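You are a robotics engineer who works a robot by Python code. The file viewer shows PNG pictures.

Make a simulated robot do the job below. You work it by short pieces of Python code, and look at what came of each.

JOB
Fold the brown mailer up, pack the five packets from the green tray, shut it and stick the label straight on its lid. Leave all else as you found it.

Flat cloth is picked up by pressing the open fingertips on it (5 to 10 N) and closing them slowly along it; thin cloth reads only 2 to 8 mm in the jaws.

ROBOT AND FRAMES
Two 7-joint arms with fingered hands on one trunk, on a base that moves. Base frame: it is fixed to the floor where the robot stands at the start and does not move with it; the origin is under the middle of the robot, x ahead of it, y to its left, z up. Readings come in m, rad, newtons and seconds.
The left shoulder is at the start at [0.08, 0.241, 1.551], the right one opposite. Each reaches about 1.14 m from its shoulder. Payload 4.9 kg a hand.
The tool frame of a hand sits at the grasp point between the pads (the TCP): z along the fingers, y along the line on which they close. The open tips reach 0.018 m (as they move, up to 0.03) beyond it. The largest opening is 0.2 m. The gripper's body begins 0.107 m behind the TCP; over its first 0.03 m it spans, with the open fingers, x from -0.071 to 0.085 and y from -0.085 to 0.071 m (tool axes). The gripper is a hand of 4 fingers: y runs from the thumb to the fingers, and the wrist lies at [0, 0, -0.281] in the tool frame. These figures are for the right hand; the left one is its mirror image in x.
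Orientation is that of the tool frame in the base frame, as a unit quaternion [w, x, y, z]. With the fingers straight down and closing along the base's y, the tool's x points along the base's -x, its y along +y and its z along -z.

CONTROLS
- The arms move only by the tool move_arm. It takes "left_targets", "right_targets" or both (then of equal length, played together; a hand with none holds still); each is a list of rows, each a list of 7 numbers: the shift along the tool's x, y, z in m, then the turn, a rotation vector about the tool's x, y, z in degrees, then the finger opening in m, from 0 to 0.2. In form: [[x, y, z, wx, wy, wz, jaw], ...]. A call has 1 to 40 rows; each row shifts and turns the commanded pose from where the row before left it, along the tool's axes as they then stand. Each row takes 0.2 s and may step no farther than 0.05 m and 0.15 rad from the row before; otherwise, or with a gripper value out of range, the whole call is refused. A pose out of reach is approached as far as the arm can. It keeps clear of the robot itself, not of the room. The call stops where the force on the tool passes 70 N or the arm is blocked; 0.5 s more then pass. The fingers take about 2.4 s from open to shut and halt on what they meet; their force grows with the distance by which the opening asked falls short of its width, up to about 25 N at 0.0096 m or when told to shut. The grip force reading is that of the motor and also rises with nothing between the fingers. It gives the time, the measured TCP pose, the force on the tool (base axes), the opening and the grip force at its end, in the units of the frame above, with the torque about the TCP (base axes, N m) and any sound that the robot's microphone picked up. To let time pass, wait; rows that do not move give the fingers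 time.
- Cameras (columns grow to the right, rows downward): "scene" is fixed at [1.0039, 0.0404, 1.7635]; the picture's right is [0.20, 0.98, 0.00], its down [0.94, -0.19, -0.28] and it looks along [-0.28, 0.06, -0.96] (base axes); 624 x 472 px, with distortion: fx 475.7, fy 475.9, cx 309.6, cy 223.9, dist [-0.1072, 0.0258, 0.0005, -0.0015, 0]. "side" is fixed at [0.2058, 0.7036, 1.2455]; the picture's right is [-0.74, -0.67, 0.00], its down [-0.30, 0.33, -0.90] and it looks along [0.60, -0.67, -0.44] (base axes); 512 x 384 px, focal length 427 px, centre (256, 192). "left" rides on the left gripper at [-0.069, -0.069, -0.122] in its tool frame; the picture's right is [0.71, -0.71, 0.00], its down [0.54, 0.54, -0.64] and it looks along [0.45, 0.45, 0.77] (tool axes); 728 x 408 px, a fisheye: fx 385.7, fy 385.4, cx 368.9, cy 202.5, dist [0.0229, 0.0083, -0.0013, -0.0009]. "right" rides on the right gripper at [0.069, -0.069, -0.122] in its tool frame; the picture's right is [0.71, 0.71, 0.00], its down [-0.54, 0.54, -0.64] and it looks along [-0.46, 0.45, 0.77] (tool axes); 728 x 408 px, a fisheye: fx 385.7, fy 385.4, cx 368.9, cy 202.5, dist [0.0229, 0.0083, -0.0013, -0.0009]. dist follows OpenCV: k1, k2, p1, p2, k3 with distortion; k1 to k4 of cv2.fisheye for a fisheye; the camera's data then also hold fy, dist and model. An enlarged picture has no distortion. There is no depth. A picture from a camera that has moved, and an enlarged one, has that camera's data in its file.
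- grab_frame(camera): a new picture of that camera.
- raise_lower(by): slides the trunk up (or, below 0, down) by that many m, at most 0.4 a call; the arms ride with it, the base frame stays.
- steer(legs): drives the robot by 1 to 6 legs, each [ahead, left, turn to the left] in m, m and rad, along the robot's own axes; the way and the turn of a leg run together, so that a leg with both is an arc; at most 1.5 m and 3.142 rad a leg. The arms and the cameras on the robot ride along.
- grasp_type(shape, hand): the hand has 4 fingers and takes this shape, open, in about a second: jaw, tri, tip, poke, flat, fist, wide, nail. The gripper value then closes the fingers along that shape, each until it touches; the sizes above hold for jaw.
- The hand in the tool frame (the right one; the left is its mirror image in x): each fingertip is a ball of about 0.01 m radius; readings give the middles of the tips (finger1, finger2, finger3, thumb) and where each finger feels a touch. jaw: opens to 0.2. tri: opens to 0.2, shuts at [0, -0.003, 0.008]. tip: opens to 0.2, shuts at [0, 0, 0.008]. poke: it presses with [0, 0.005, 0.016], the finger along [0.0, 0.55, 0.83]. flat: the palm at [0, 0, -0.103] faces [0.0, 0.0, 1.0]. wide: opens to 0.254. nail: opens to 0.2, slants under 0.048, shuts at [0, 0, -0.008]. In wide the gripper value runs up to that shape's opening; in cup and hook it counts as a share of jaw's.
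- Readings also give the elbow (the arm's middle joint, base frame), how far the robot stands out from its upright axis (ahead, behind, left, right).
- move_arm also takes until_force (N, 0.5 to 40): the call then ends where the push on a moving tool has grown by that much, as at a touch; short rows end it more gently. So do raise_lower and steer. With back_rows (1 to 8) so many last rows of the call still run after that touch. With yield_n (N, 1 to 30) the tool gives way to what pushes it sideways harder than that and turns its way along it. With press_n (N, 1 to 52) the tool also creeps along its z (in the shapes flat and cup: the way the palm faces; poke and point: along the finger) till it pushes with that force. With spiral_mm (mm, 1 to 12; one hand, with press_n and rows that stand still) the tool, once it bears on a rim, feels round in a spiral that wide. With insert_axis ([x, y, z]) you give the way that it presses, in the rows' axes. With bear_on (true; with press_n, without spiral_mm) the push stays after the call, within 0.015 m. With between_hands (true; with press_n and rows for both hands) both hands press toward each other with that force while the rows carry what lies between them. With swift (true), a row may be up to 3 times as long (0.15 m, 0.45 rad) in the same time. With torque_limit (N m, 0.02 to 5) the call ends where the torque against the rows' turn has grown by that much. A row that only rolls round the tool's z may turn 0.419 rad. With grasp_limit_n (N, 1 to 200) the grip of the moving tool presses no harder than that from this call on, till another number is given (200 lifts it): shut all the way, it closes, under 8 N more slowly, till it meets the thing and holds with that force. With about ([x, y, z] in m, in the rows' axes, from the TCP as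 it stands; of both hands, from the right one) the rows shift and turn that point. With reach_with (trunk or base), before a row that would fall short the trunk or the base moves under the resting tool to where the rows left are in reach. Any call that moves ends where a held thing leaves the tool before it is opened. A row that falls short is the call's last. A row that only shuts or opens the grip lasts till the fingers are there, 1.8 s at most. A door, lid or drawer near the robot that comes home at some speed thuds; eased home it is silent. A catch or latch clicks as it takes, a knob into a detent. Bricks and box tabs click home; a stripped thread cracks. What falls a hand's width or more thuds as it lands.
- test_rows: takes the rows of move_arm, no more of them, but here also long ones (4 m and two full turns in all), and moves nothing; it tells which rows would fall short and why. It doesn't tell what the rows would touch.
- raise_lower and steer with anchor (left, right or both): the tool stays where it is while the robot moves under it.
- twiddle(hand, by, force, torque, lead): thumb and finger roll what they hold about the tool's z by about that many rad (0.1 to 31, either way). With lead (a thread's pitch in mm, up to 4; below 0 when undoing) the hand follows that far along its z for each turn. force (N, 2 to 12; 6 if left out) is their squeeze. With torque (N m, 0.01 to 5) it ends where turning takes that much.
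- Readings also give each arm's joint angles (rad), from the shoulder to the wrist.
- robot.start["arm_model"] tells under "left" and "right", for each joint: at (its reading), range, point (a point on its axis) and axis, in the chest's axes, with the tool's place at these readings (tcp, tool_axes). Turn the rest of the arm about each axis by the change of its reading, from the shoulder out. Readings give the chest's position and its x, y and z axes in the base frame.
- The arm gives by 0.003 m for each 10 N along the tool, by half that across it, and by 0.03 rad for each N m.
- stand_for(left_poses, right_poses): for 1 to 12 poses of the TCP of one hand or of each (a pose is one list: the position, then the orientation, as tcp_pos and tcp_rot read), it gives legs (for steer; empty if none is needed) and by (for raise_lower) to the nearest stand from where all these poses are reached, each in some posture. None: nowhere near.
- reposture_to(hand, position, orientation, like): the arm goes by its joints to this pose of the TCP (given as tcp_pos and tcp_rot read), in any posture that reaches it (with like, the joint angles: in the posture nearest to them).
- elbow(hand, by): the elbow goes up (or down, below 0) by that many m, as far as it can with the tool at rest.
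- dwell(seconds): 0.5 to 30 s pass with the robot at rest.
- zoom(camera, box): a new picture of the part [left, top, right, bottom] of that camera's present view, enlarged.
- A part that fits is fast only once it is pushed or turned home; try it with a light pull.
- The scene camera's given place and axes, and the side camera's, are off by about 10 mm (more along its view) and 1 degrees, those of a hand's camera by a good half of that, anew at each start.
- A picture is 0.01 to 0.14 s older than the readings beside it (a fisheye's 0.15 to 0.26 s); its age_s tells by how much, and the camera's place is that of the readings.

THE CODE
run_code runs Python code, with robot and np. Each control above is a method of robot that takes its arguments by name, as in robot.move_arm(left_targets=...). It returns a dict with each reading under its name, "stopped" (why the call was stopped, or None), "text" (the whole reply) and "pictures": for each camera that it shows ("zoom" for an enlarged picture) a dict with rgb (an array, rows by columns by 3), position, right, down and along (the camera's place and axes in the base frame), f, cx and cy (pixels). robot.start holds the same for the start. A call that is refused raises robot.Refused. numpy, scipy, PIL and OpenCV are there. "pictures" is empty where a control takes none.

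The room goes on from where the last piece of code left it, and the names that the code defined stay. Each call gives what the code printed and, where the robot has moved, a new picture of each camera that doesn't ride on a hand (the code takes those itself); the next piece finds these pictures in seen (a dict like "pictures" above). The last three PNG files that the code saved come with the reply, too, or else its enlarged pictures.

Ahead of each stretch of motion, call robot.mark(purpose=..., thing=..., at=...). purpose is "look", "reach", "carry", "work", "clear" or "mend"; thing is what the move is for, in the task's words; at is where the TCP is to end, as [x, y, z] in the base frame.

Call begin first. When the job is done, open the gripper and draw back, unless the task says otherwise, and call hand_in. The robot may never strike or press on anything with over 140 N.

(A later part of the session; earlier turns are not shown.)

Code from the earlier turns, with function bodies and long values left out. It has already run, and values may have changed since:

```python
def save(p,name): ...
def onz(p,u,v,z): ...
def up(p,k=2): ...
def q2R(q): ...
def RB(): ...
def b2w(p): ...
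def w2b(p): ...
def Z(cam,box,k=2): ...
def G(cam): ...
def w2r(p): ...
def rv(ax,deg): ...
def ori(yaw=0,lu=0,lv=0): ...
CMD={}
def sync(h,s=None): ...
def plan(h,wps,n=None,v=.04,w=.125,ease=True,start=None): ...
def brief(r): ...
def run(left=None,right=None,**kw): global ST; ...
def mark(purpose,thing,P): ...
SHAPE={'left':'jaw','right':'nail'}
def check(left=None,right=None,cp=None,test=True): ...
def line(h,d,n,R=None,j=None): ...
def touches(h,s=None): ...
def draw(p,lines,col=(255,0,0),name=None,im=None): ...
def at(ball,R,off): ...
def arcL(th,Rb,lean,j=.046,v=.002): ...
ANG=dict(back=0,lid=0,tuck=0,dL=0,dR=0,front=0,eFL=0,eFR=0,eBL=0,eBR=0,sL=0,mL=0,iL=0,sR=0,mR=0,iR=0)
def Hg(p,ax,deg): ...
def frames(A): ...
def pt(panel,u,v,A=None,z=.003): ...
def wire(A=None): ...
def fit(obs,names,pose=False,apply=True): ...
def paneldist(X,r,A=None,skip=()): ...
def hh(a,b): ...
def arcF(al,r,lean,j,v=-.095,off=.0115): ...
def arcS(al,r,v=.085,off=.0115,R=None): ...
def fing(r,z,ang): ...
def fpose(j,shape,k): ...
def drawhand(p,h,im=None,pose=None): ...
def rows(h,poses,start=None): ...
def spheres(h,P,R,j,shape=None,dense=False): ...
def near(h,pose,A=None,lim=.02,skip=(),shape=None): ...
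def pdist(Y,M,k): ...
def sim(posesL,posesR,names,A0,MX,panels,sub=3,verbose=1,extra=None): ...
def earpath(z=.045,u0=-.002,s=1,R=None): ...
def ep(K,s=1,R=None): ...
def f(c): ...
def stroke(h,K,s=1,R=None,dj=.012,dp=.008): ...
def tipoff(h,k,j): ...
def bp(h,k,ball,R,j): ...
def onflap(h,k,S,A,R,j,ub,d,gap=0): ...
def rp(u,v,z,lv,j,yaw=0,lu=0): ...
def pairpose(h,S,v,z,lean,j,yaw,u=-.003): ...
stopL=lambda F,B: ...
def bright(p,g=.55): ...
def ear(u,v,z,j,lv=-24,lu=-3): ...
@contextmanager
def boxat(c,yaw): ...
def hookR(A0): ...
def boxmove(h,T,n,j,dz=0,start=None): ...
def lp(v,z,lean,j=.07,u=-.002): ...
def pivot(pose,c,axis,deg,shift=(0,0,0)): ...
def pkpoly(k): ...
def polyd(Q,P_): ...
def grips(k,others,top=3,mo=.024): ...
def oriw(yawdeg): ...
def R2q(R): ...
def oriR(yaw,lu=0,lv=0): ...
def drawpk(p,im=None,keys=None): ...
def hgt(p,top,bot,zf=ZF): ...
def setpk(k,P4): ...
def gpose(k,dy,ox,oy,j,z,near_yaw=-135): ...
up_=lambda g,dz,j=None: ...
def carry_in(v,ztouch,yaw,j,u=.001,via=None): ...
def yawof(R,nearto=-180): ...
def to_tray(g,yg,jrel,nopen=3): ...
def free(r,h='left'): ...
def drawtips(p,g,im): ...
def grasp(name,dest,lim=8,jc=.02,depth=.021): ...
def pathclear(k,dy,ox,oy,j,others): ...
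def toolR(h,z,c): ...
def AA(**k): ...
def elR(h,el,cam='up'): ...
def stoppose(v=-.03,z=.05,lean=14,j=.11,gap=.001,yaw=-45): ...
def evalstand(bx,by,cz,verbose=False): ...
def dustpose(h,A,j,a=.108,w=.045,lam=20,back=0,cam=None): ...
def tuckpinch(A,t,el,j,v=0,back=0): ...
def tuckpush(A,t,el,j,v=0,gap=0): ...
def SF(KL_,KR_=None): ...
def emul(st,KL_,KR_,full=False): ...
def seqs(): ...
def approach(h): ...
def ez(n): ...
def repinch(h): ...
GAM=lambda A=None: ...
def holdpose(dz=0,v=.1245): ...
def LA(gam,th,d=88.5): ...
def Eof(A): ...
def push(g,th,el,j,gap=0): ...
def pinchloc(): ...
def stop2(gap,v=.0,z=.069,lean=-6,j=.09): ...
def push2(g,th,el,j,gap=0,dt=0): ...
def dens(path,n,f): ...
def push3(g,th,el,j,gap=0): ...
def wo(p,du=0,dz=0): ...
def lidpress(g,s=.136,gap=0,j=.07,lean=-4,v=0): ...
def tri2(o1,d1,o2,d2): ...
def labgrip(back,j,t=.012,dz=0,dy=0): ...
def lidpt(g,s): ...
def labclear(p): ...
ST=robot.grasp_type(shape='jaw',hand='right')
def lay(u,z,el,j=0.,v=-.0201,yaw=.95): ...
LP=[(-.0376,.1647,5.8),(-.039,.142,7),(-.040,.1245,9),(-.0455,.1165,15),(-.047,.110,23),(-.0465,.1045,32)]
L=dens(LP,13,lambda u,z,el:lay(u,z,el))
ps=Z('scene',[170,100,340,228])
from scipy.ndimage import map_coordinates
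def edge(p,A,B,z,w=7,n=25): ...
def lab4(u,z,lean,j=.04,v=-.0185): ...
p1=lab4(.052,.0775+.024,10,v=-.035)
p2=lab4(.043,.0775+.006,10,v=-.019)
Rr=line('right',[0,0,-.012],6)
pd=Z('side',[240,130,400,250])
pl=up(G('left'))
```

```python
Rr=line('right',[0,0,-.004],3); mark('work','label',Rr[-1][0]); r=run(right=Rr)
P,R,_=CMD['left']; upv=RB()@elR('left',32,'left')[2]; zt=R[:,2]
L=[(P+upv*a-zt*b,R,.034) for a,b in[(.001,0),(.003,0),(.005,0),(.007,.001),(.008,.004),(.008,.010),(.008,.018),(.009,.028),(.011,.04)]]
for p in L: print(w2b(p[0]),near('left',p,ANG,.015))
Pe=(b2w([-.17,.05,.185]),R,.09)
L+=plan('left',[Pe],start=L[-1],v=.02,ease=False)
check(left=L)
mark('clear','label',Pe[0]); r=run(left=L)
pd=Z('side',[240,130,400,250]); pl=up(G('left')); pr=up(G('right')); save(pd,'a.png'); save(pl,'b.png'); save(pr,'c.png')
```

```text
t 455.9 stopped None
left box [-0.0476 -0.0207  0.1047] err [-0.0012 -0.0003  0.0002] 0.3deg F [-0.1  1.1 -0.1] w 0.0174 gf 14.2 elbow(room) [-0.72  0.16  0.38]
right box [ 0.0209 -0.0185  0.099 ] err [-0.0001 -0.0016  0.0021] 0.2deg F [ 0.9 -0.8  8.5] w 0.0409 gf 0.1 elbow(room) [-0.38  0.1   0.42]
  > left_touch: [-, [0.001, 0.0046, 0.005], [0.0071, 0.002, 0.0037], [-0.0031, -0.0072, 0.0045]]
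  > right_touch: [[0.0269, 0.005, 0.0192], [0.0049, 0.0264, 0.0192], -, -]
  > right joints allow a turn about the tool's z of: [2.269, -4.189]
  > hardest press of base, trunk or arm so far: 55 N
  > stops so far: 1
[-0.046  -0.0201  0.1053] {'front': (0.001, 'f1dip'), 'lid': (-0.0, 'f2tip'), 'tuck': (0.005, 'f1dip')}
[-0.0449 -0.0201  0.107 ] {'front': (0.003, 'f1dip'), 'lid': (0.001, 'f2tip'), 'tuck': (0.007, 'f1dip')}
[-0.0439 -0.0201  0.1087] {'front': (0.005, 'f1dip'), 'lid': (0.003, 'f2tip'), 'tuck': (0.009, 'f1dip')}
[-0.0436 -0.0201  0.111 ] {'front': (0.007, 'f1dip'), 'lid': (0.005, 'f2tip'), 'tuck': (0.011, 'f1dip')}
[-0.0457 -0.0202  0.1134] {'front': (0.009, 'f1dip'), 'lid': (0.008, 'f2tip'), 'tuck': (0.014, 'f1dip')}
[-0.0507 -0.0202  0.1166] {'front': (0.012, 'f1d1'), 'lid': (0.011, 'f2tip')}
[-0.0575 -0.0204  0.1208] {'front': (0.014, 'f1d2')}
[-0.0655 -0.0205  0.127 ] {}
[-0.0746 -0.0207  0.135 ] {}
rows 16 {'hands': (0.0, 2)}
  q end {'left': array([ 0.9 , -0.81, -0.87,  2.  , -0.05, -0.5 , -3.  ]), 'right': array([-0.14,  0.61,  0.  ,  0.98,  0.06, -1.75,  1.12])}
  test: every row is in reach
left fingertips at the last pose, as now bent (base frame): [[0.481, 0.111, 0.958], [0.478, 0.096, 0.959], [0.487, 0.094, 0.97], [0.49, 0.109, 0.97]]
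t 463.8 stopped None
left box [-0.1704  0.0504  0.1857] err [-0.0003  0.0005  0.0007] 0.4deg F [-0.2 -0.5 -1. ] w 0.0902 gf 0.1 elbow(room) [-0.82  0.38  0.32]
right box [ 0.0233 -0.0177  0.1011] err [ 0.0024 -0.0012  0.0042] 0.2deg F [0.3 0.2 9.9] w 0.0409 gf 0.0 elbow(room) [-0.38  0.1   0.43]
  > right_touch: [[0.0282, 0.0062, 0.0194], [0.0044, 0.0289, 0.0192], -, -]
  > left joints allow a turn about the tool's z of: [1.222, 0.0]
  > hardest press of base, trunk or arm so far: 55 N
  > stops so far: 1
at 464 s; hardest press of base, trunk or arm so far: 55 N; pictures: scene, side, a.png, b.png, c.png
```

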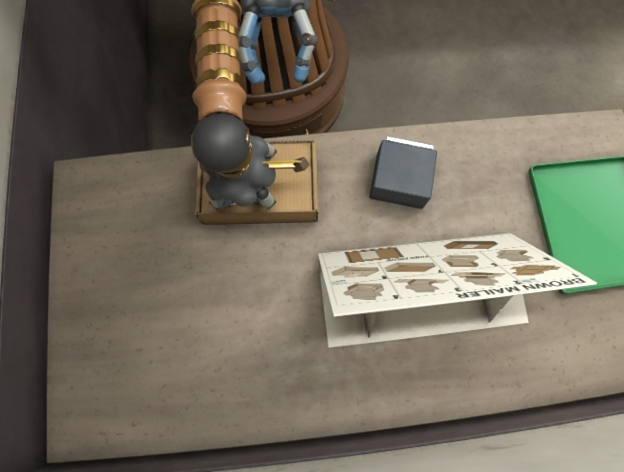

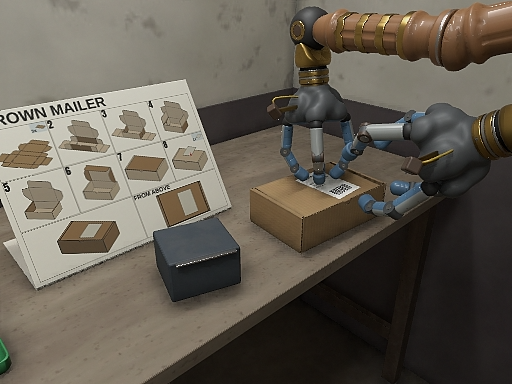

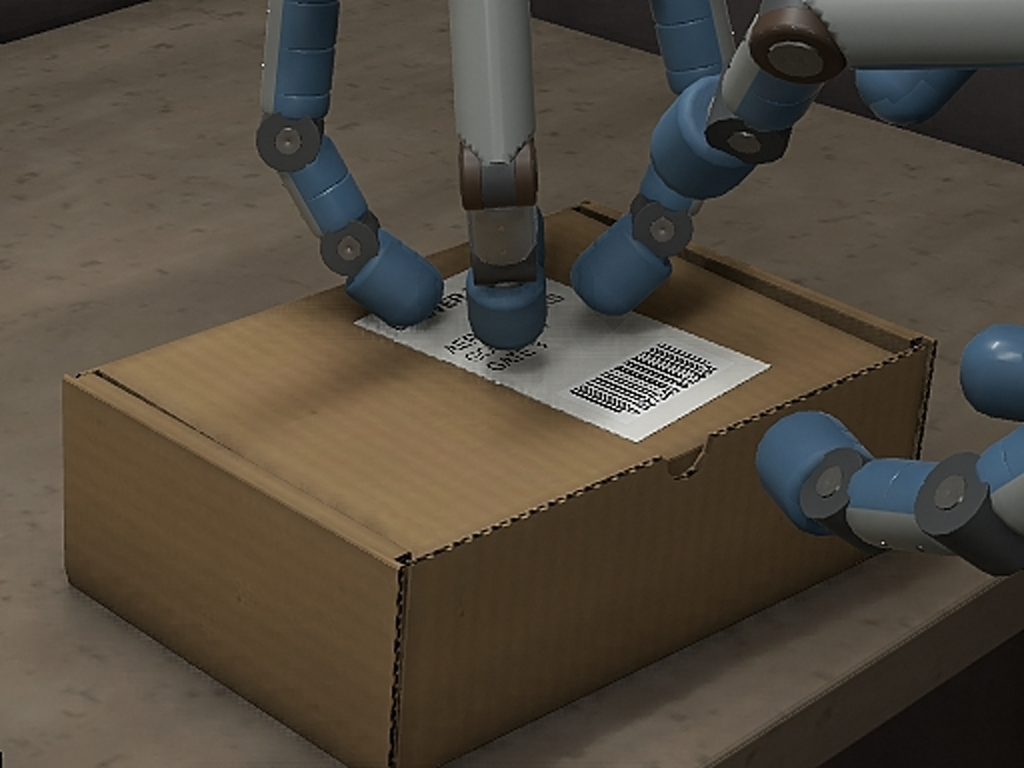

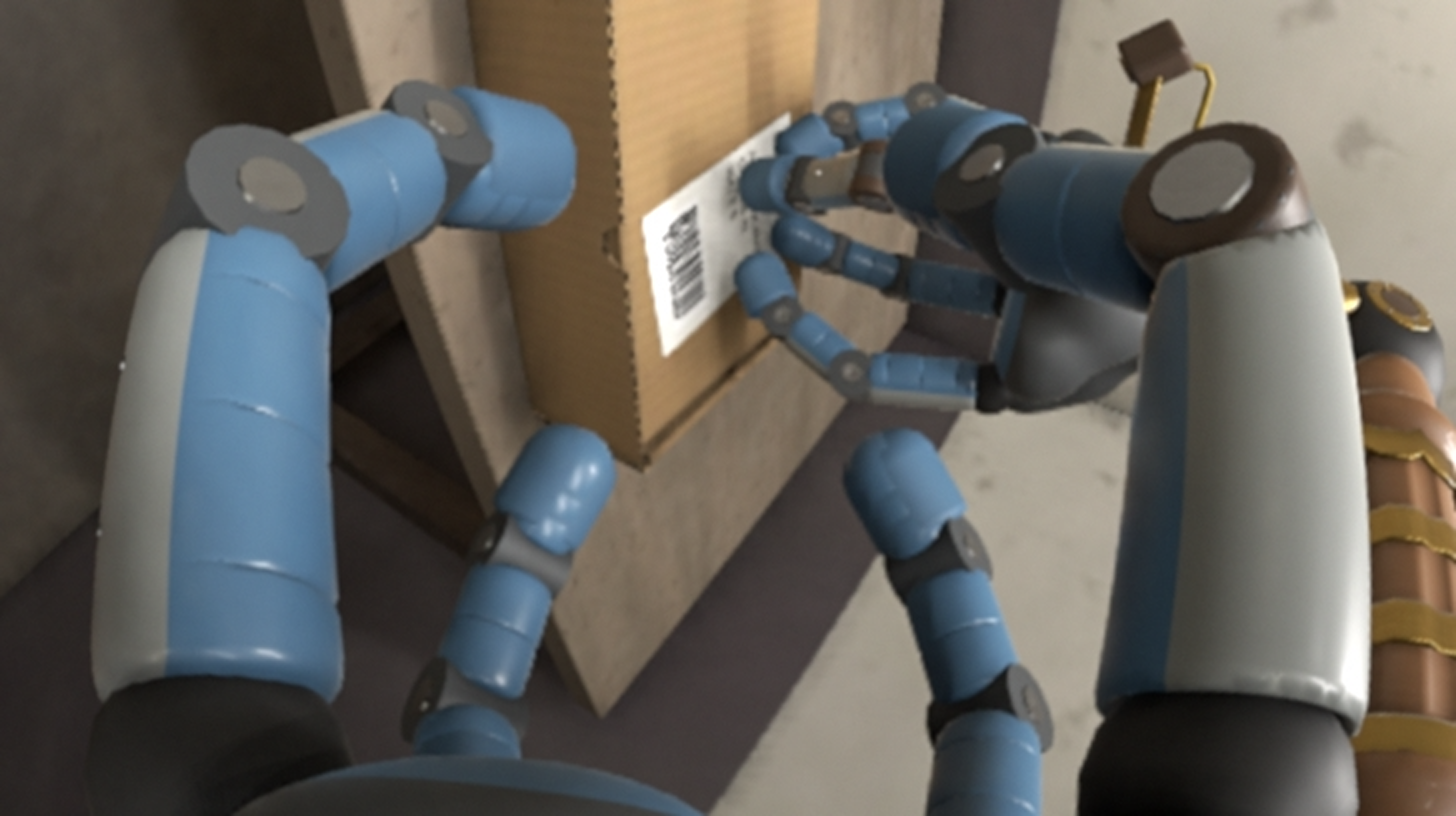

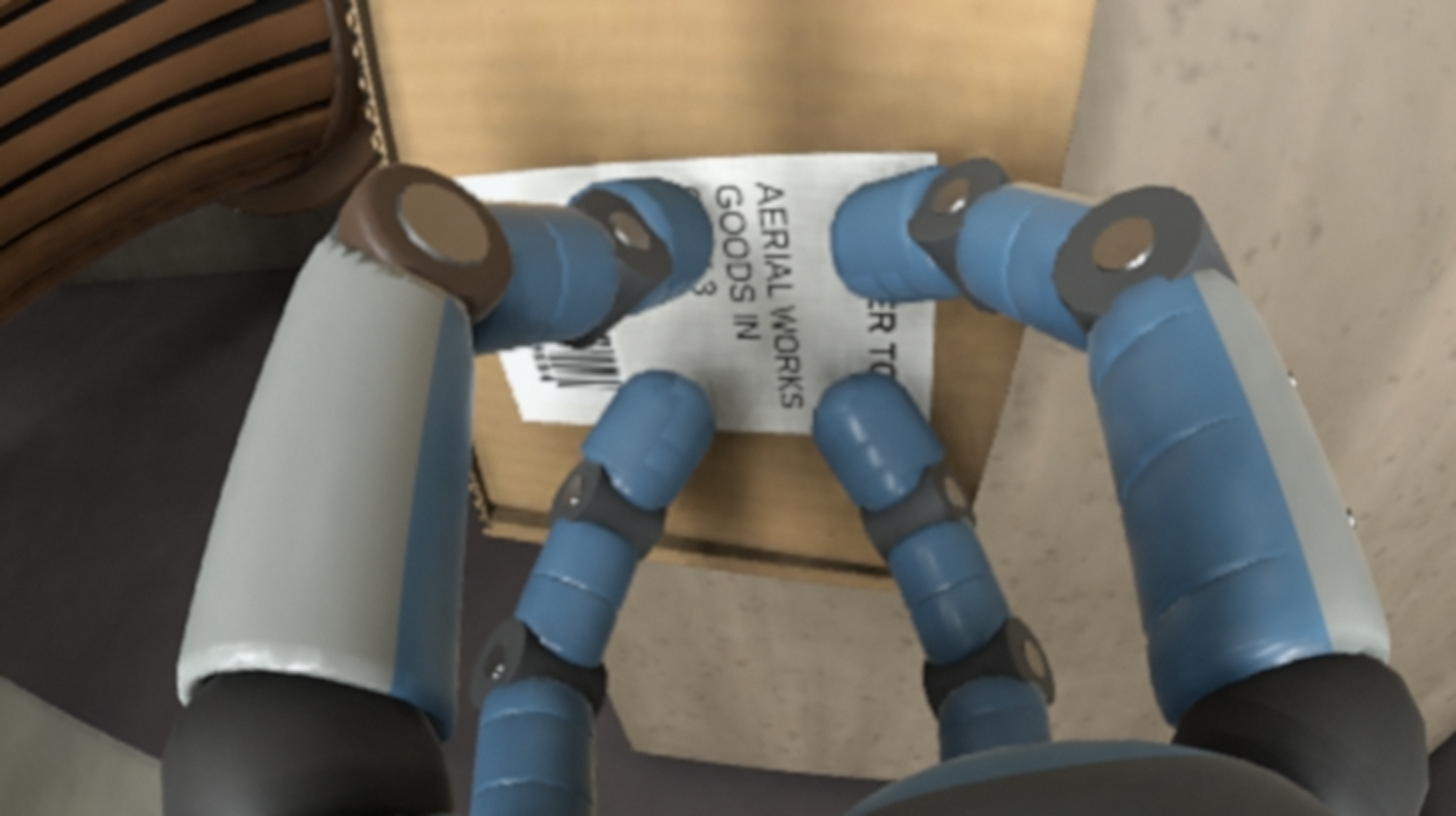

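```python
zl=lambda u:.78+.0757+u*.03
for nm,(a,b),u in[('FL',(355,322),.055),('NL',(637,441),-.057),('NR',(770,366),-.057)]: print(nm,w2b(onz(pd,a,b,zl(u))))
print('before',w2b(onz(pd,349,315,zl(.055))))
print('edges',edge(pd,(380,332),(625,436),lambda s:.077-.003*s),edge(pd,(645,436),(762,371),.074))
print('right cam',edge(pr,(640,160),(925,153),.0765),edge(pr,(721,431),(808,434),.0765))
pz=Z('side',[285,165,365,225]); save(pz,'a.png'); print(r['text'])
```

```text
FL [0.051  0.02   0.0774]
NL [-0.0609  0.0055  0.074 ]
NR [-0.0513 -0.0692  0.074 ]
before [0.0563 0.0178 0.0774]
edges (array([-0.0094,  0.0126,  0.0755]), 7.38) (array([-0.0563, -0.031 ,  0.074 ]), 7.37)
right cam (array([0.0203, 0.0192, 0.0765]), 6.82) (array([ 0.0186, -0.0585,  0.0765]), 6.23)
t: 463.8
left_tcp_pos: [0.4805, 0.1025, 0.9657]
left_tcp_rot: [-0.144, 0.777, -0.403, 0.461]
left_contact_force: [-0.3, -0.5, -1.0]
left_torque: [0.02, 0.0, -0.01]
left_grip_width: 0.0902
left_gripper_force: 0.1
left_shape: wide
left_fingertips: [[-0.0551, -0.0004, 0.0079], [0.0003, 0.0547, 0.0079], [0.0549, -0.0001, 0.0085], [-0.0002, -0.0551, 0.0076]]
left_joint angles: [0.045, -0.363, -0.592, 2.014, -0.588, -0.756, -1.895]
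left_elbow: [-0.1179, 0.3431, 1.101]
right_tcp_pos: [0.6584, -0.0, 0.8811]
right_tcp_rot: [-0.041, 0.952, 0.293, -0.074]
right_contact_force: [0.3, 0.1, 9.9]
right_torque: [-0.02, -0.2, -0.07]
right_grip_width: 0.0409
right_gripper_force: 0.0
right_shape: jaw
right_fingertips: [[0.0303, -0.0006, 0.0078], [-0.0019, 0.0302, 0.0081], [-0.0297, 0.0003, 0.0075], [-0.0001, -0.0303, 0.0084]]
right_touch: [[0.0282, 0.0062, 0.0194], [0.0044, 0.0289, 0.0192], -, -]
right_joint angles: [-0.518, 0.696, 0.78, 1.007, -0.454, -1.712, 0.857]
right_elbow: [0.2908, 0.0196, 1.2074]
left joints allow a turn about the tool's z of: [1.222, 0.0]
trunk travel left (down, up): [-0.549, 0.291]
robot x, y, heading: [-0.0719, 0.1317, 0.002]
stands out: [0.826, 0.3, 0.323, 0.348]
chest position: [-0.0697, 0.1327, 1.5303]
chest axes: [[1.0, 0.0019, -0.0025], [-0.0019, 1.0, 0.0], [0.0025, 0.0, 1.0]]
hardest press of base, trunk or arm so far: 55 N
stops so far: 1
at 464 s; hardest press of base, trunk or arm so far: 55 N; pictures: a.png
```

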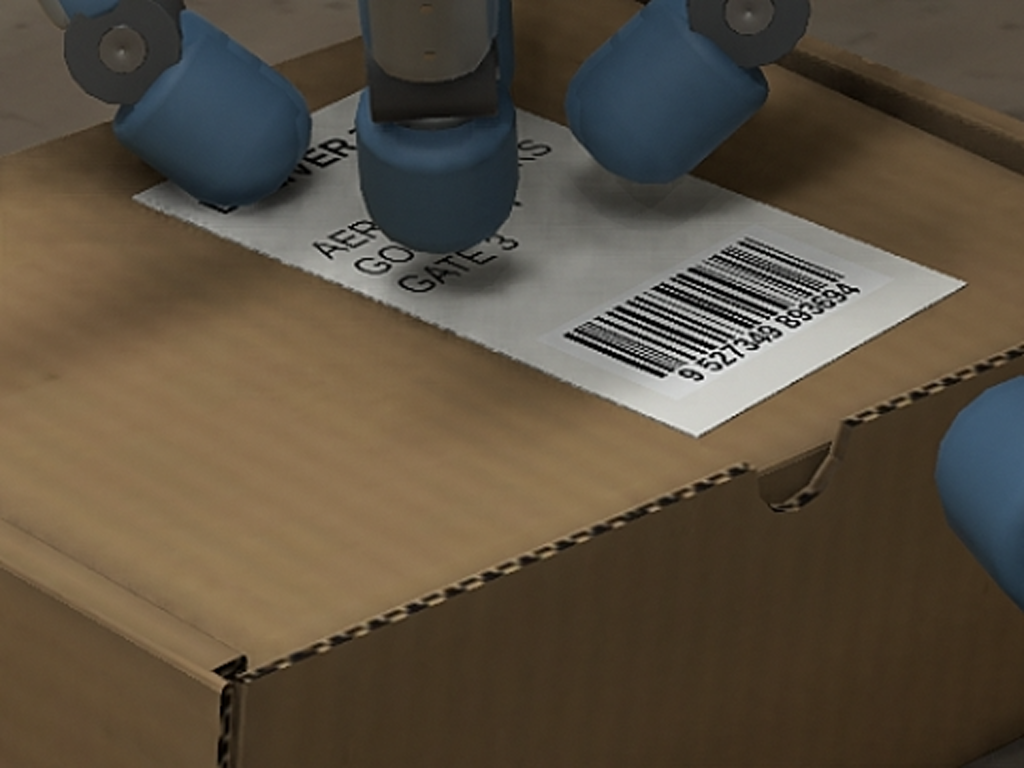

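```python
def labyaw():
    global pd,pr
    pd=Z('side',[240,130,400,250]); pr=up(G('right'))
    g=pd['rgb'].astype(float); return pd
P,R,j=CMD['right']; Pm=np.array(ST['right_tcp_pos']); Rm=q2R(ST['right_tcp_rot'])
C=np.mean([Pm+Rm@np.array(t) for t in ST['right_fingertips'][:2]],0); print('pivot',w2b(C))
C=P+(C-Pm)
def twist(deg,dz,n,C):
    P,R,j=CMD['right']; return [(C+rv([0,0,1],deg*s)@(P-C)+[0,0,dz*min(1,(i+1)/2)],rv([0,0,1],deg*s)@R,j) for i,s in enumerate(ez(n))]
Rr=twist(-7,.0015,7,C); mark('mend','label',Rr[-1][0]); r=run(right=Rr); print(ST['right_torque'],ST['right_fingertips'])
labyaw(); save(pd,'a.png'); save(pr,'b.png')
```

```text
pivot [ 0.0422 -0.0181  0.0898]
t 465.4 stopped None
left box [-0.1701  0.0502  0.1856] err [-0.      0.0003  0.0006] 0.4deg F [-0.1  0.1 -0.5] w 0.0902 gf 0.0 elbow(room) [-0.82  0.38  0.32]
right box [ 0.0225 -0.0155  0.1013] err [ 0.0014 -0.0011  0.0029] 0.3deg F [0.4 0.2 5.9] w 0.0409 gf 0.0 elbow(room) [-0.39  0.1   0.43]
  > right_touch: [[0.0283, 0.0066, 0.0199], [0.0071, 0.0292, 0.0194], -, -]
  > right joints allow a turn about the tool's z of: [2.269, -4.363]
  > hardest press of base, trunk or arm so far: 55 N
  > stops so far: 1
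[-0.08, -0.17, 0.06] [[0.0305, -0.0003, 0.0079], [0.0005, 0.0302, 0.0087], [-0.0297, 0.0003, 0.0075], [-0.0001, -0.0303, 0.0084]]
at 465 s; hardest press of base, trunk or arm so far: 55 N; pictures: scene, side, a.png, b.png
```

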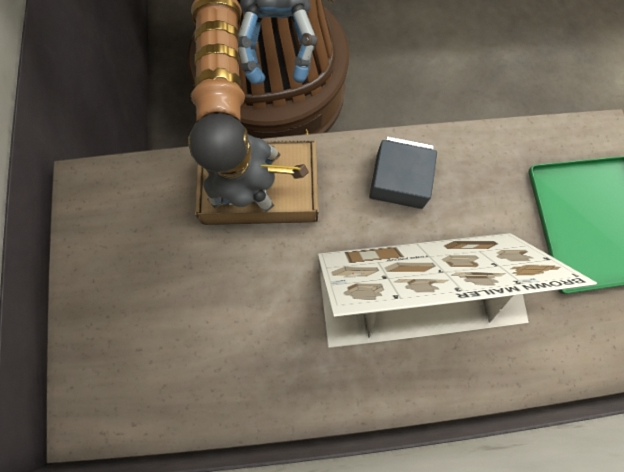

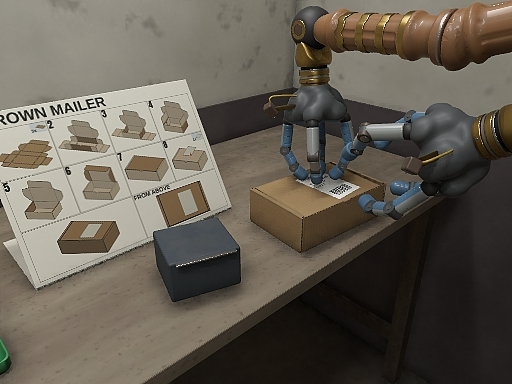

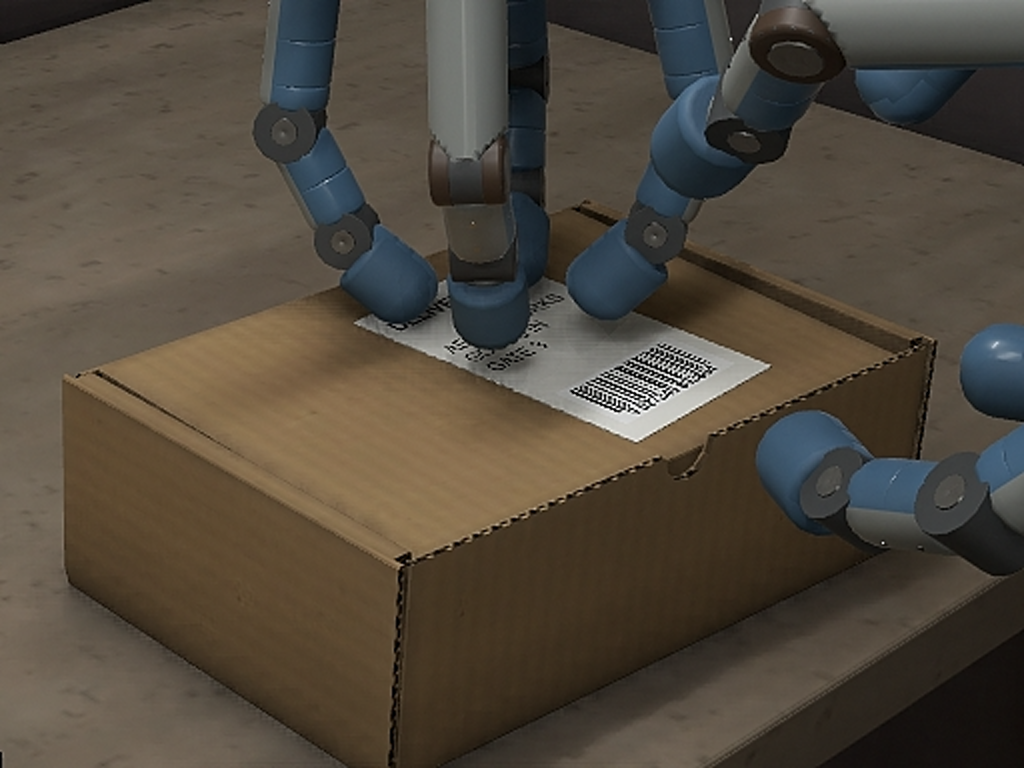

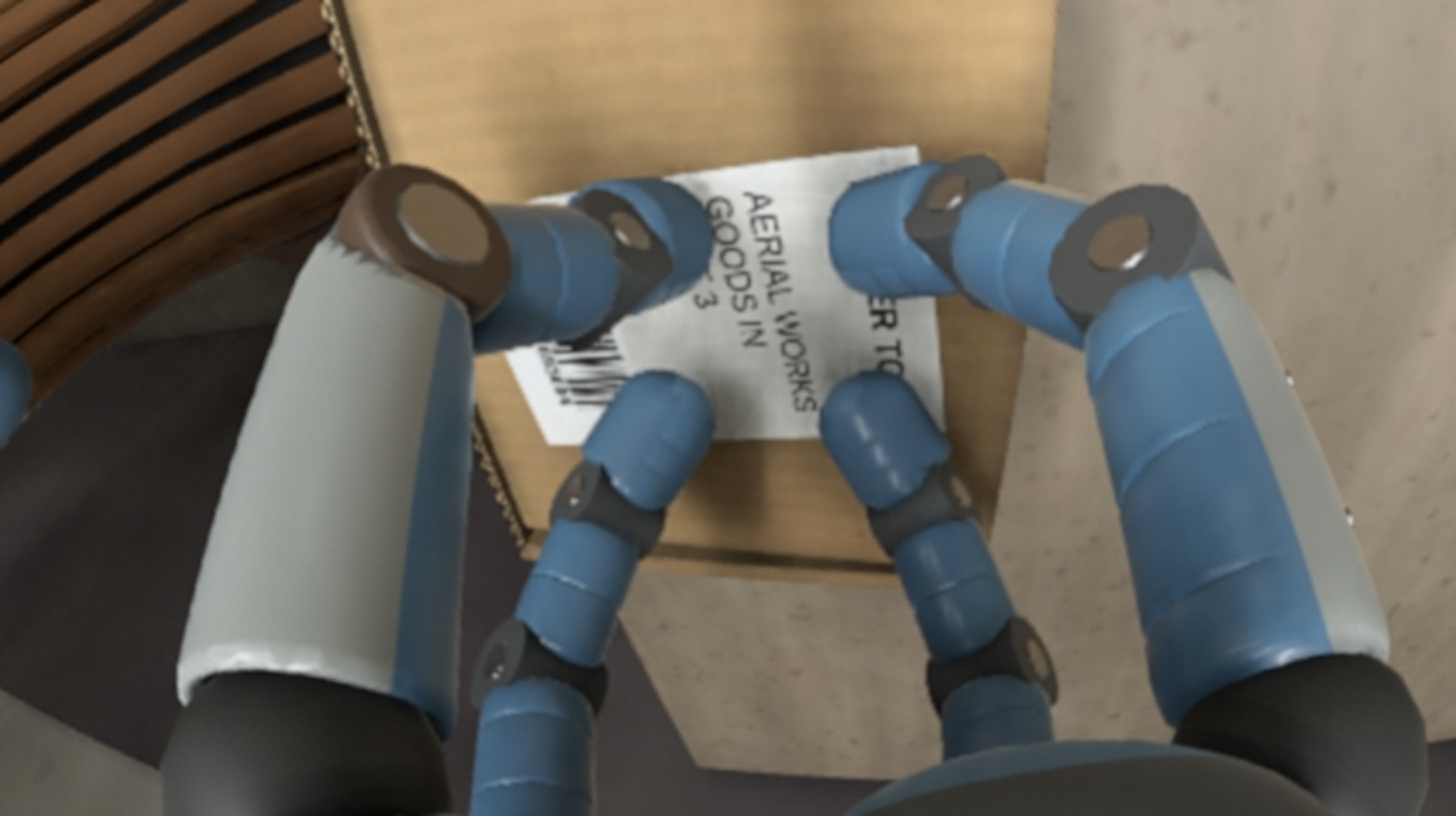

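```python
LY=7.3; eu=np.array([np.cos(np.radians(LY)),np.sin(np.radians(LY)),0]); ev=np.array([-eu[1],eu[0],0])
NR=np.array([-.0513,-.0692,.0745])
def nailpose(gap,z,along=.012,j=.044,lean=4):
    "finger2's tip centre: 'along' from the near right corner, 'gap' outside the edge"
    R=ori(-180+LY,0,-lean); C=NR+eu*along-ev*gap; C[2]=z
    return (b2w(C)-R@np.array([0,j/2+.01,-.008]),R,j)
p=nailpose(.02,.087); print(w2b(p[0]))
SHAPE['right']='nail'
print(near('right',p,ANG,.02)); check(right=[p],test=False)
pu=nailpose(.02,.128); check(right=[(pu[0],pu[1],.2)],test=False); print(near('right',(pu[0],pu[1],.2),ANG,.04))
SHAPE['right']='jaw'
P,R,j=CMD['right']; Rr=plan('right',[(P+[0,0,.014],R,j),(pu[0],pu[1],.06)],v=.02); check(right=Rr)
```

```text
[-0.0409 -0.0553  0.0812]
{'lid': (0.001, 'f2tip'), 'dR': (0.012, 'f2d2'), 'eFR': (0.017, 'f2d1'), 'sR': (0.014, 'f2dip'), 'mR': (0.011, 'f2d1'), 'iR': (0.011, 'f2d1')}
rows 1 {'hands': (0.048, 0)}
  q end {'left': array([-0.14, -0.32, -0.47,  2.  , -0.62, -0.8 , -1.79]), 'right': array([-0.54,  0.33,  0.58,  1.45, -0.11, -1.71,  1.6 ])}
rows 1 {'hands': (0.056, 0)}
  q end {'left': array([-0.14, -0.32, -0.47,  2.  , -0.62, -0.8 , -1.79]), 'right': array([-0.55,  0.34,  0.59,  1.53, -0.12, -1.81,  1.59])}
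{'front': (0.038, 'thtip'), 'lid': (0.037, 'thtip'), 'sR': (0.039, 'f2tip'), 'mR': (0.039, 'f2tip')}
rows 6 {'hands': (0.056, 5)}
  q end {'left': array([-0.62, -0.27, -0.11,  2.  , -0.64, -0.89, -1.62]), 'right': array([-0.17,  0.3 ,  0.08,  1.53,  0.04, -1.81,  1.73])}
  test: every row is in reach
right fingertips at the last pose, as now bent (base frame): [[0.62, -0.028, 0.894], [0.588, -0.057, 0.891], [0.559, -0.025, 0.894], [0.591, 0.003, 0.896]]
at 465 s; hardest press of base, trunk or arm so far: 55 N; pictures: scene, side
```

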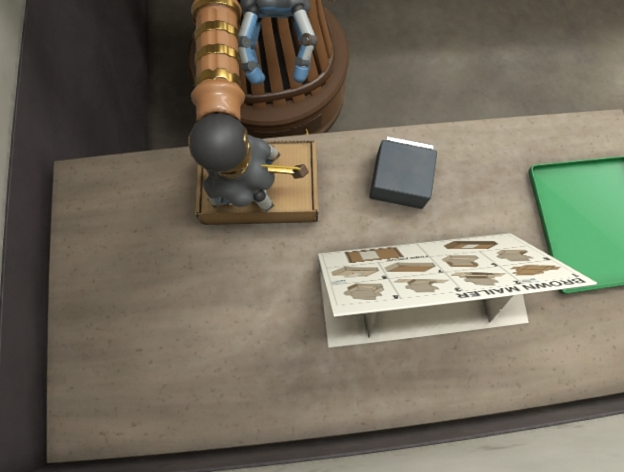

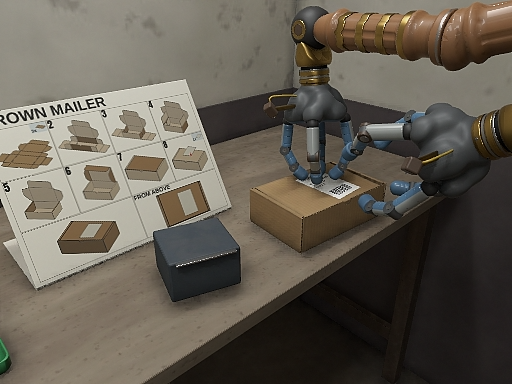

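```python
mark('mend','label',p[0]); r=run(right=Rr)
pd=Z('side',[240,130,400,250]); pz=Z('side',[285,165,365,225]); save(pz,'c.png')
ST=robot.grasp_type(shape='nail',hand='right'); SHAPE['right']='nail'; CMD['right'][2]=.2; brief(ST)
sync('right'); p=nailpose(.02,.097); Rr=[(a,b,.044) for a,b,_ in plan('right',[p],n=8)]+[p]
r=run(right=Rr); print(ST['right_fingertips'])
pz2=Z('side',[300,150,390,218]); pr=up(G('right')); save(pz2,'a.png'); save(pr,'b.png')
```

```text
t 467.7 stopped None
left box [-0.17    0.0501  0.1855] err [-0.      0.0002  0.0005] 0.4deg F [-0.2  0.3 -0.6] w 0.0902 gf 0.1 elbow(room) [-0.82  0.38  0.32]
right box [-0.0407 -0.0557  0.1218] err [ 0.0002 -0.0004 -0.0004] 0.6deg F [-0.8  0.6 -0.5] w 0.0585 gf 0.0 elbow(room) [-0.49  0.1   0.36]
  > right joints allow a turn about the tool's z of: [0.175, -4.712]
  > hardest press of base, trunk or arm so far: 55 N
  > stops so far: 1
t 468.6 stopped None
left box [-0.1701  0.0501  0.1856] err [-0.0001  0.0002  0.0006] 0.4deg F [ 0.7  0.6 -0.5] w 0.0902 gf 0.1 elbow(room) [-0.82  0.38  0.32]
right box [-0.0408 -0.0557  0.1219] err [ 0.0001 -0.0004 -0.0003] 0.6deg F [-1.  -0.2 -0.7] w 0.1931 gf 0.1 elbow(room) [-0.49  0.1   0.36]
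  > hardest press of base, trunk or arm so far: 55 N
  > stops so far: 1
t 471.0 stopped None
left box [-0.1697  0.0494  0.1852] err [ 0.0002 -0.0006  0.0002] 0.4deg F [ 0.9  0.3 -0.6] w 0.0902 gf 0.0 elbow(room) [-0.82  0.38  0.32]
right box [-0.039  -0.0599  0.0956] err [ 0.0011 -0.0049  0.0044] 1.6deg F [ 1.3 -8.9 12. ] w 0.0935 gf 0.0 elbow(room) [-0.5   0.09  0.35]
  > right_touch: [-, [0.0004, 0.0623, 0.0156], -, -]
  > right joints allow a turn about the tool's z of: [0.349, -4.712]
  > hardest press of base, trunk or arm so far: 55 N
  > stops so far: 1
[[0.1452, -0.0003, -0.0123], [0.0002, 0.0641, 0.0085], [-0.1464, 0.0004, -0.0133], [-0.0009, -0.0495, 0.0077]]
at 471 s; hardest press of base, trunk or arm so far: 55 N; pictures: scene, side, c.png, a.png, b.png
```

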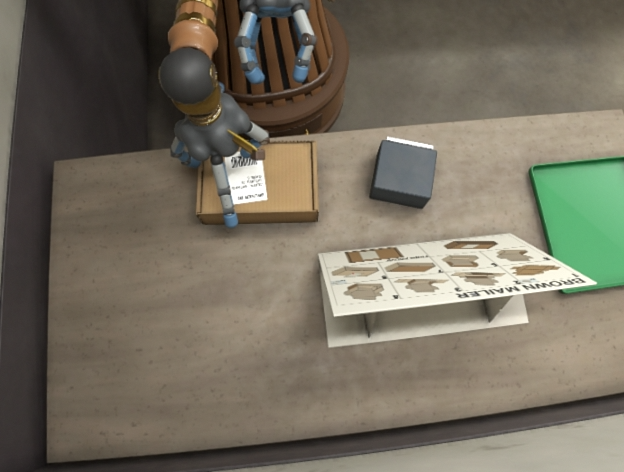

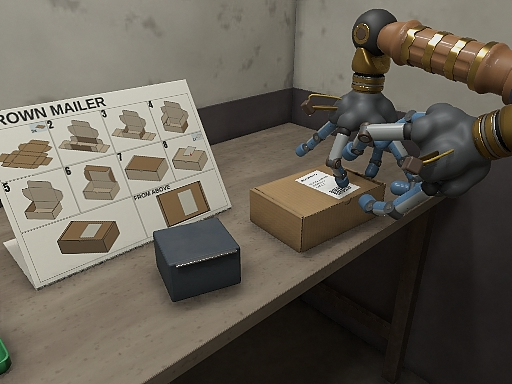

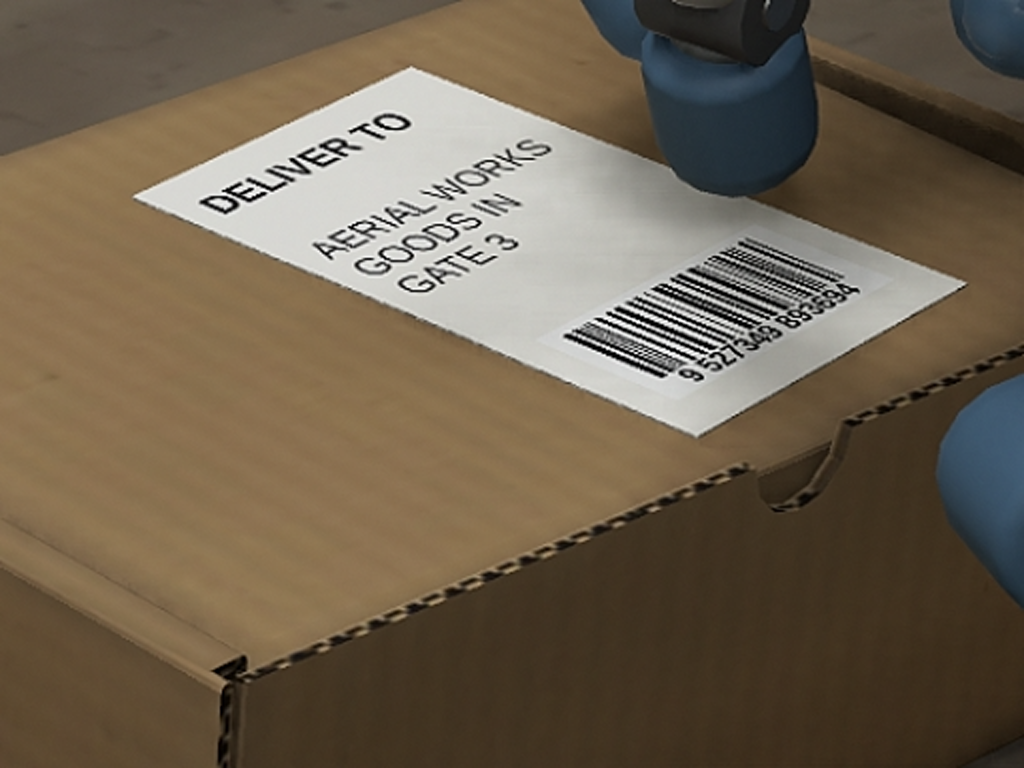

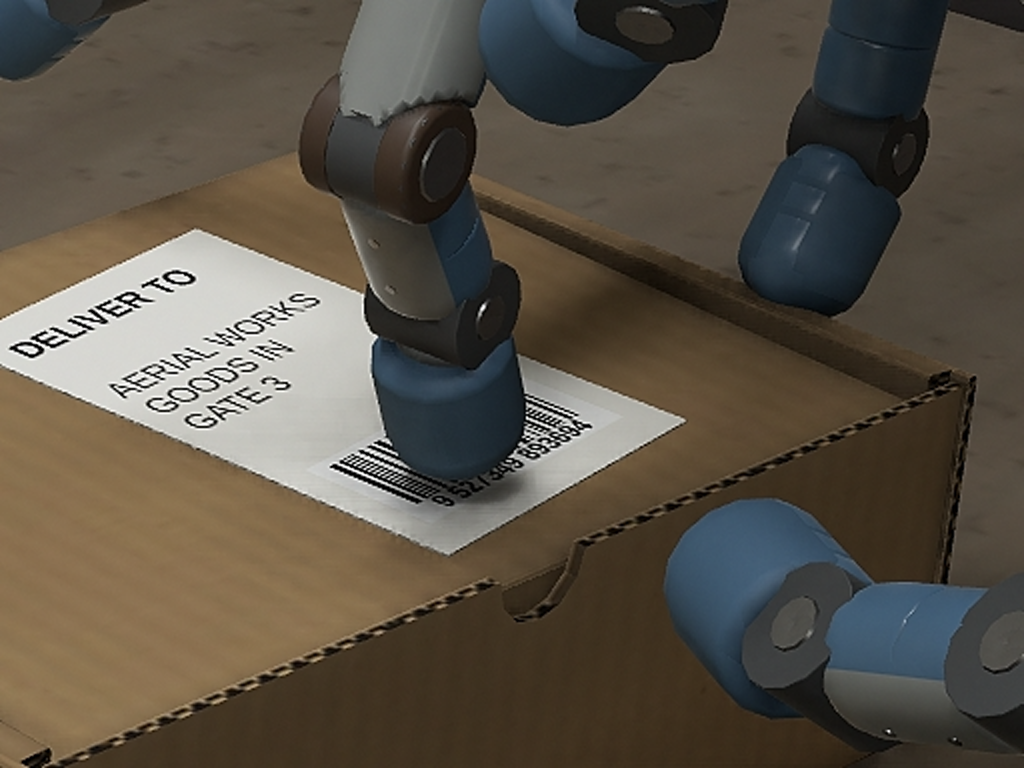

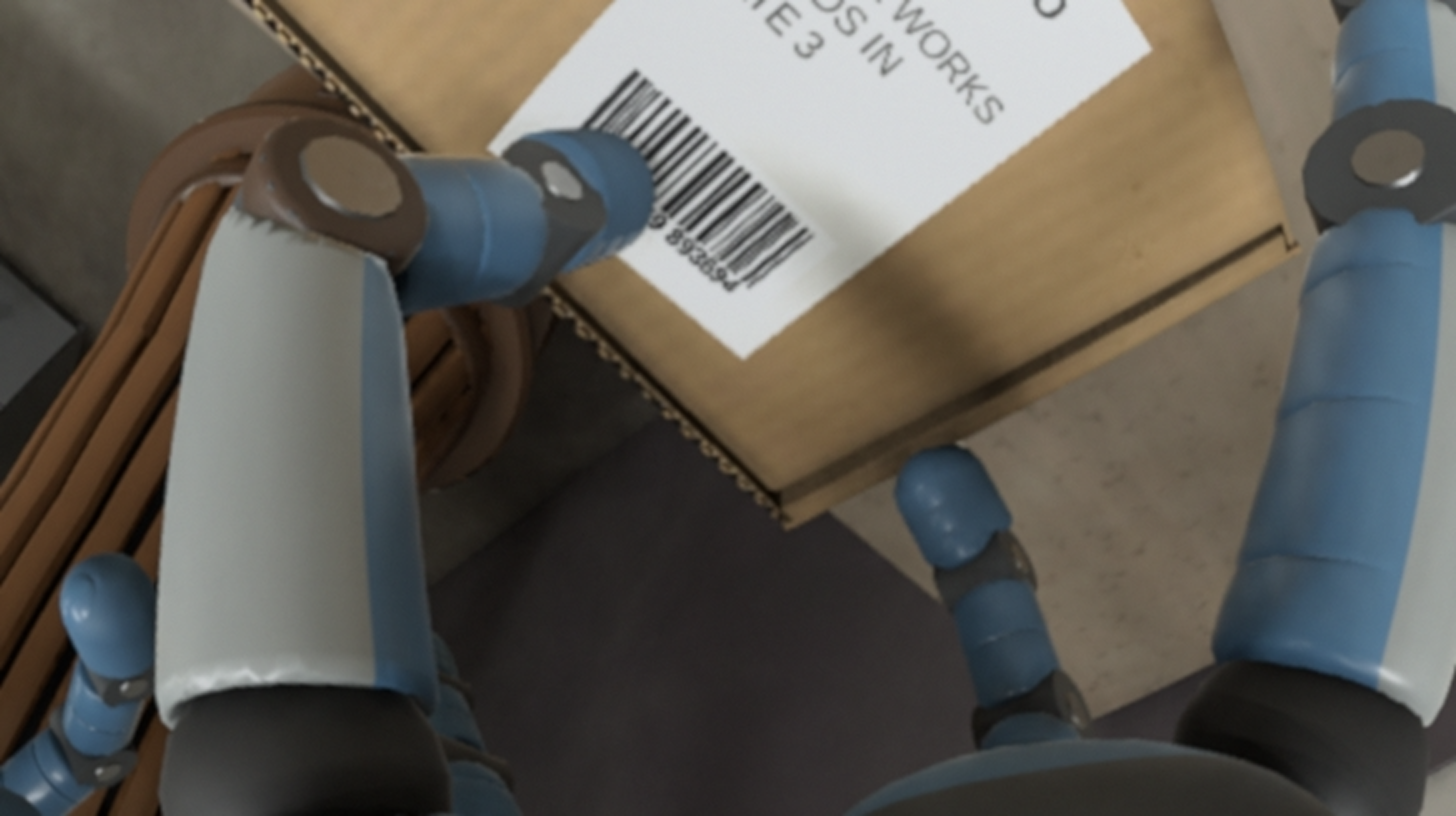

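```python
P,R,_=CMD['right']; Pm=np.array(ST['right_tcp_pos'])
Rr=[(P+RB()@np.array([0,-.005,.008]),R,.11),(P+RB()@np.array([0,-.004,.017]),R,.11),(P+RB()@np.array([0,0,.022]),R,.10)]
mark('mend','label',p[0]); r=run(right=Rr)
r=run(right=[(Rr[-1][0],R,.044)]); print(ST['right_fingertips'])
pz2=Z('side',[300,150,390,218]); pr=up(G('right')); save(pz2,'a.png'); save(pr,'b.png')
```

```text
t 472.6 stopped None
left box [-0.1703  0.0505  0.1848] err [-0.0002  0.0006 -0.0002] 0.4deg F [-0.3 -0.8  0.1] w 0.0902 gf 0.1 elbow(room) [-0.82  0.38  0.32]
right box [-0.0398 -0.0566  0.1142] err [ 0.0009 -0.0015  0.001 ] 0.2deg F [-0.5 -0.1  1.2] w 0.0998 gf 0.0 elbow(room) [-0.49  0.09  0.35]
  > right joints allow a turn about the tool's z of: [0.349, -4.712]
  > hardest press of base, trunk or arm so far: 55 N
  > stops so far: 1
t 474.7 stopped None
left box [-0.1704  0.0503  0.1848] err [-0.0003  0.0004 -0.0002] 0.4deg F [ 0.9 -0.4 -0.4] w 0.0902 gf 0.1 elbow(room) [-0.82  0.38  0.32]
right box [-0.0399 -0.0567  0.1141] err [ 0.0008 -0.0016  0.0009] 0.2deg F [-0.2  0.5  0.1] w 0.0449 gf 0.1 elbow(room) [-0.49  0.09  0.35]
  > left_mean force: [0.09, 0.06, 0.17]
  > right_mean force: [-0.07, 0.0, -0.15]
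  > right joints allow a turn about the tool's z of: [0.349, -4.712]
  > hardest press of base, trunk or arm so far: 55 N
  > stops so far: 1
[[0.1415, -0.0004, -0.0091], [0.0002, 0.0291, -0.0094], [-0.1464, 0.0004, -0.0133], [0.0005, -0.0333, -0.0083]]
at 475 s; hardest press of base, trunk or arm so far: 55 N; pictures: scene, side, a.png, b.png
```

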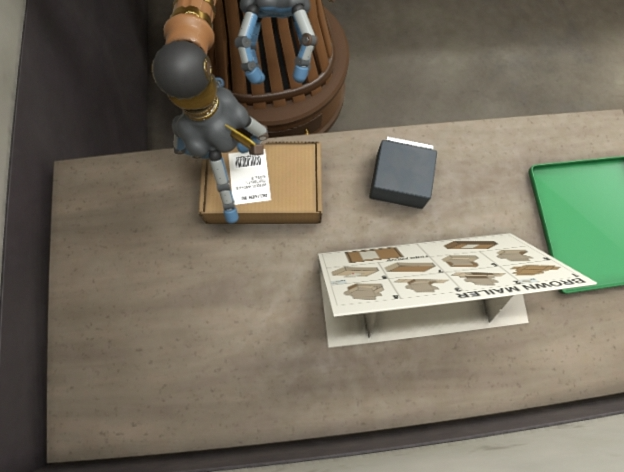

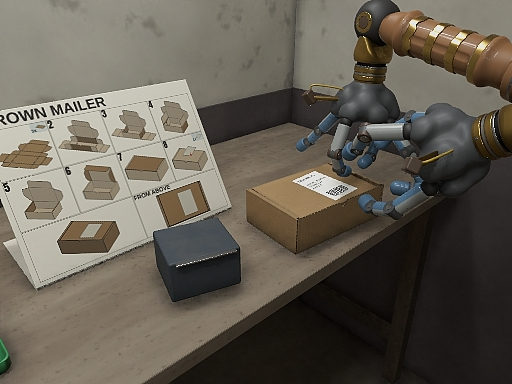

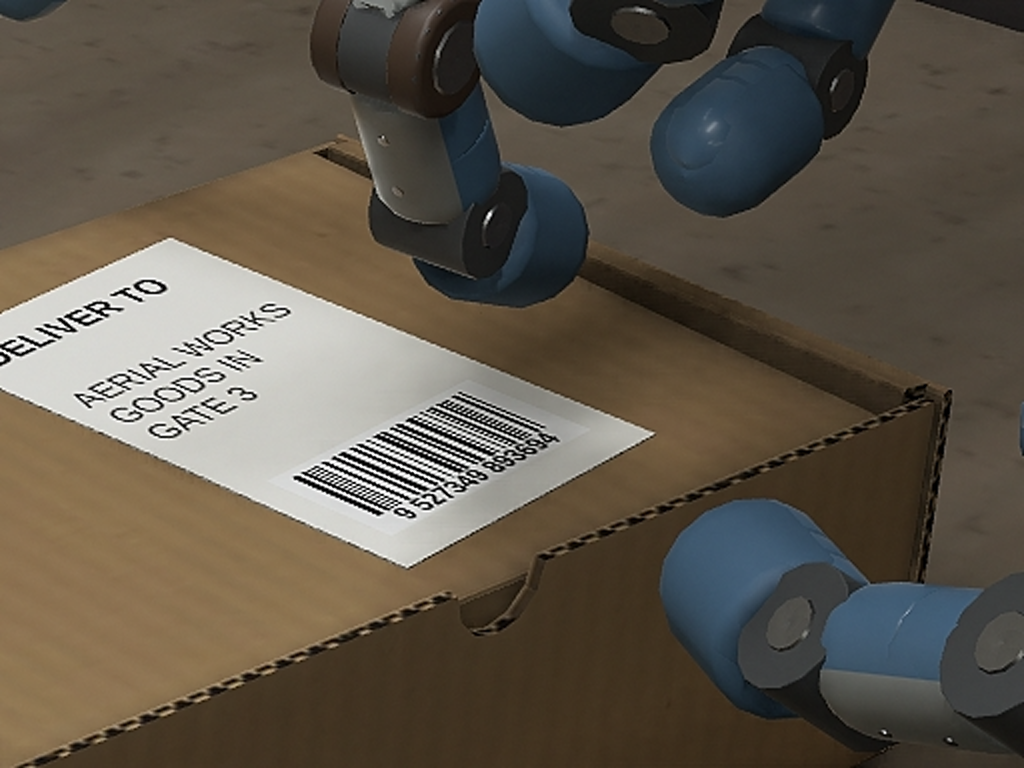

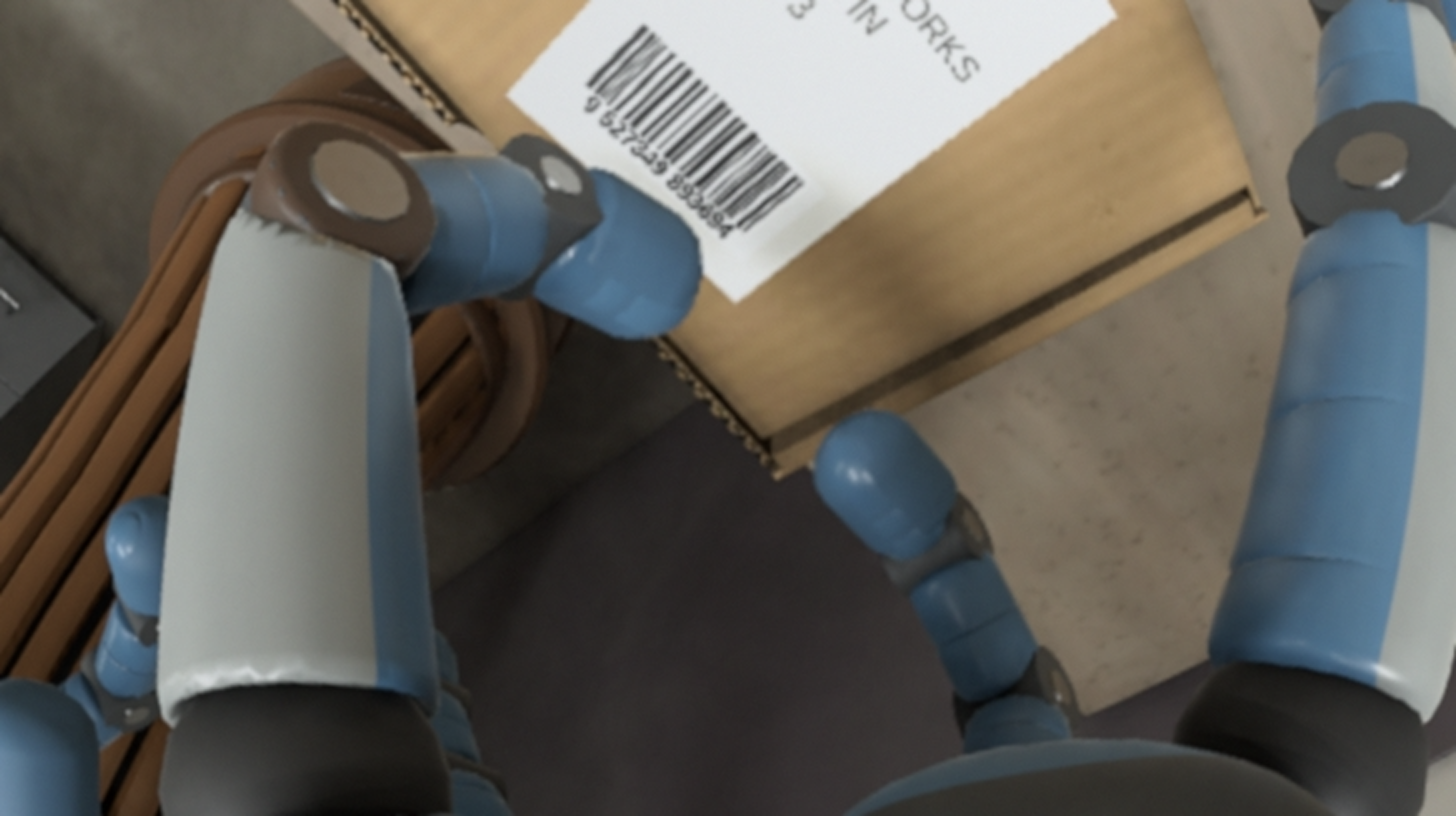

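```python
ps=Z('scene',[180,115,350,243]); pd=Z('side',[235,145,395,265]); save(ps,'a.png'); save(pd,'b.png')
```

```text
at 475 s; hardest press of base, trunk or arm so far: 55 N; pictures: a.png, b.png
```

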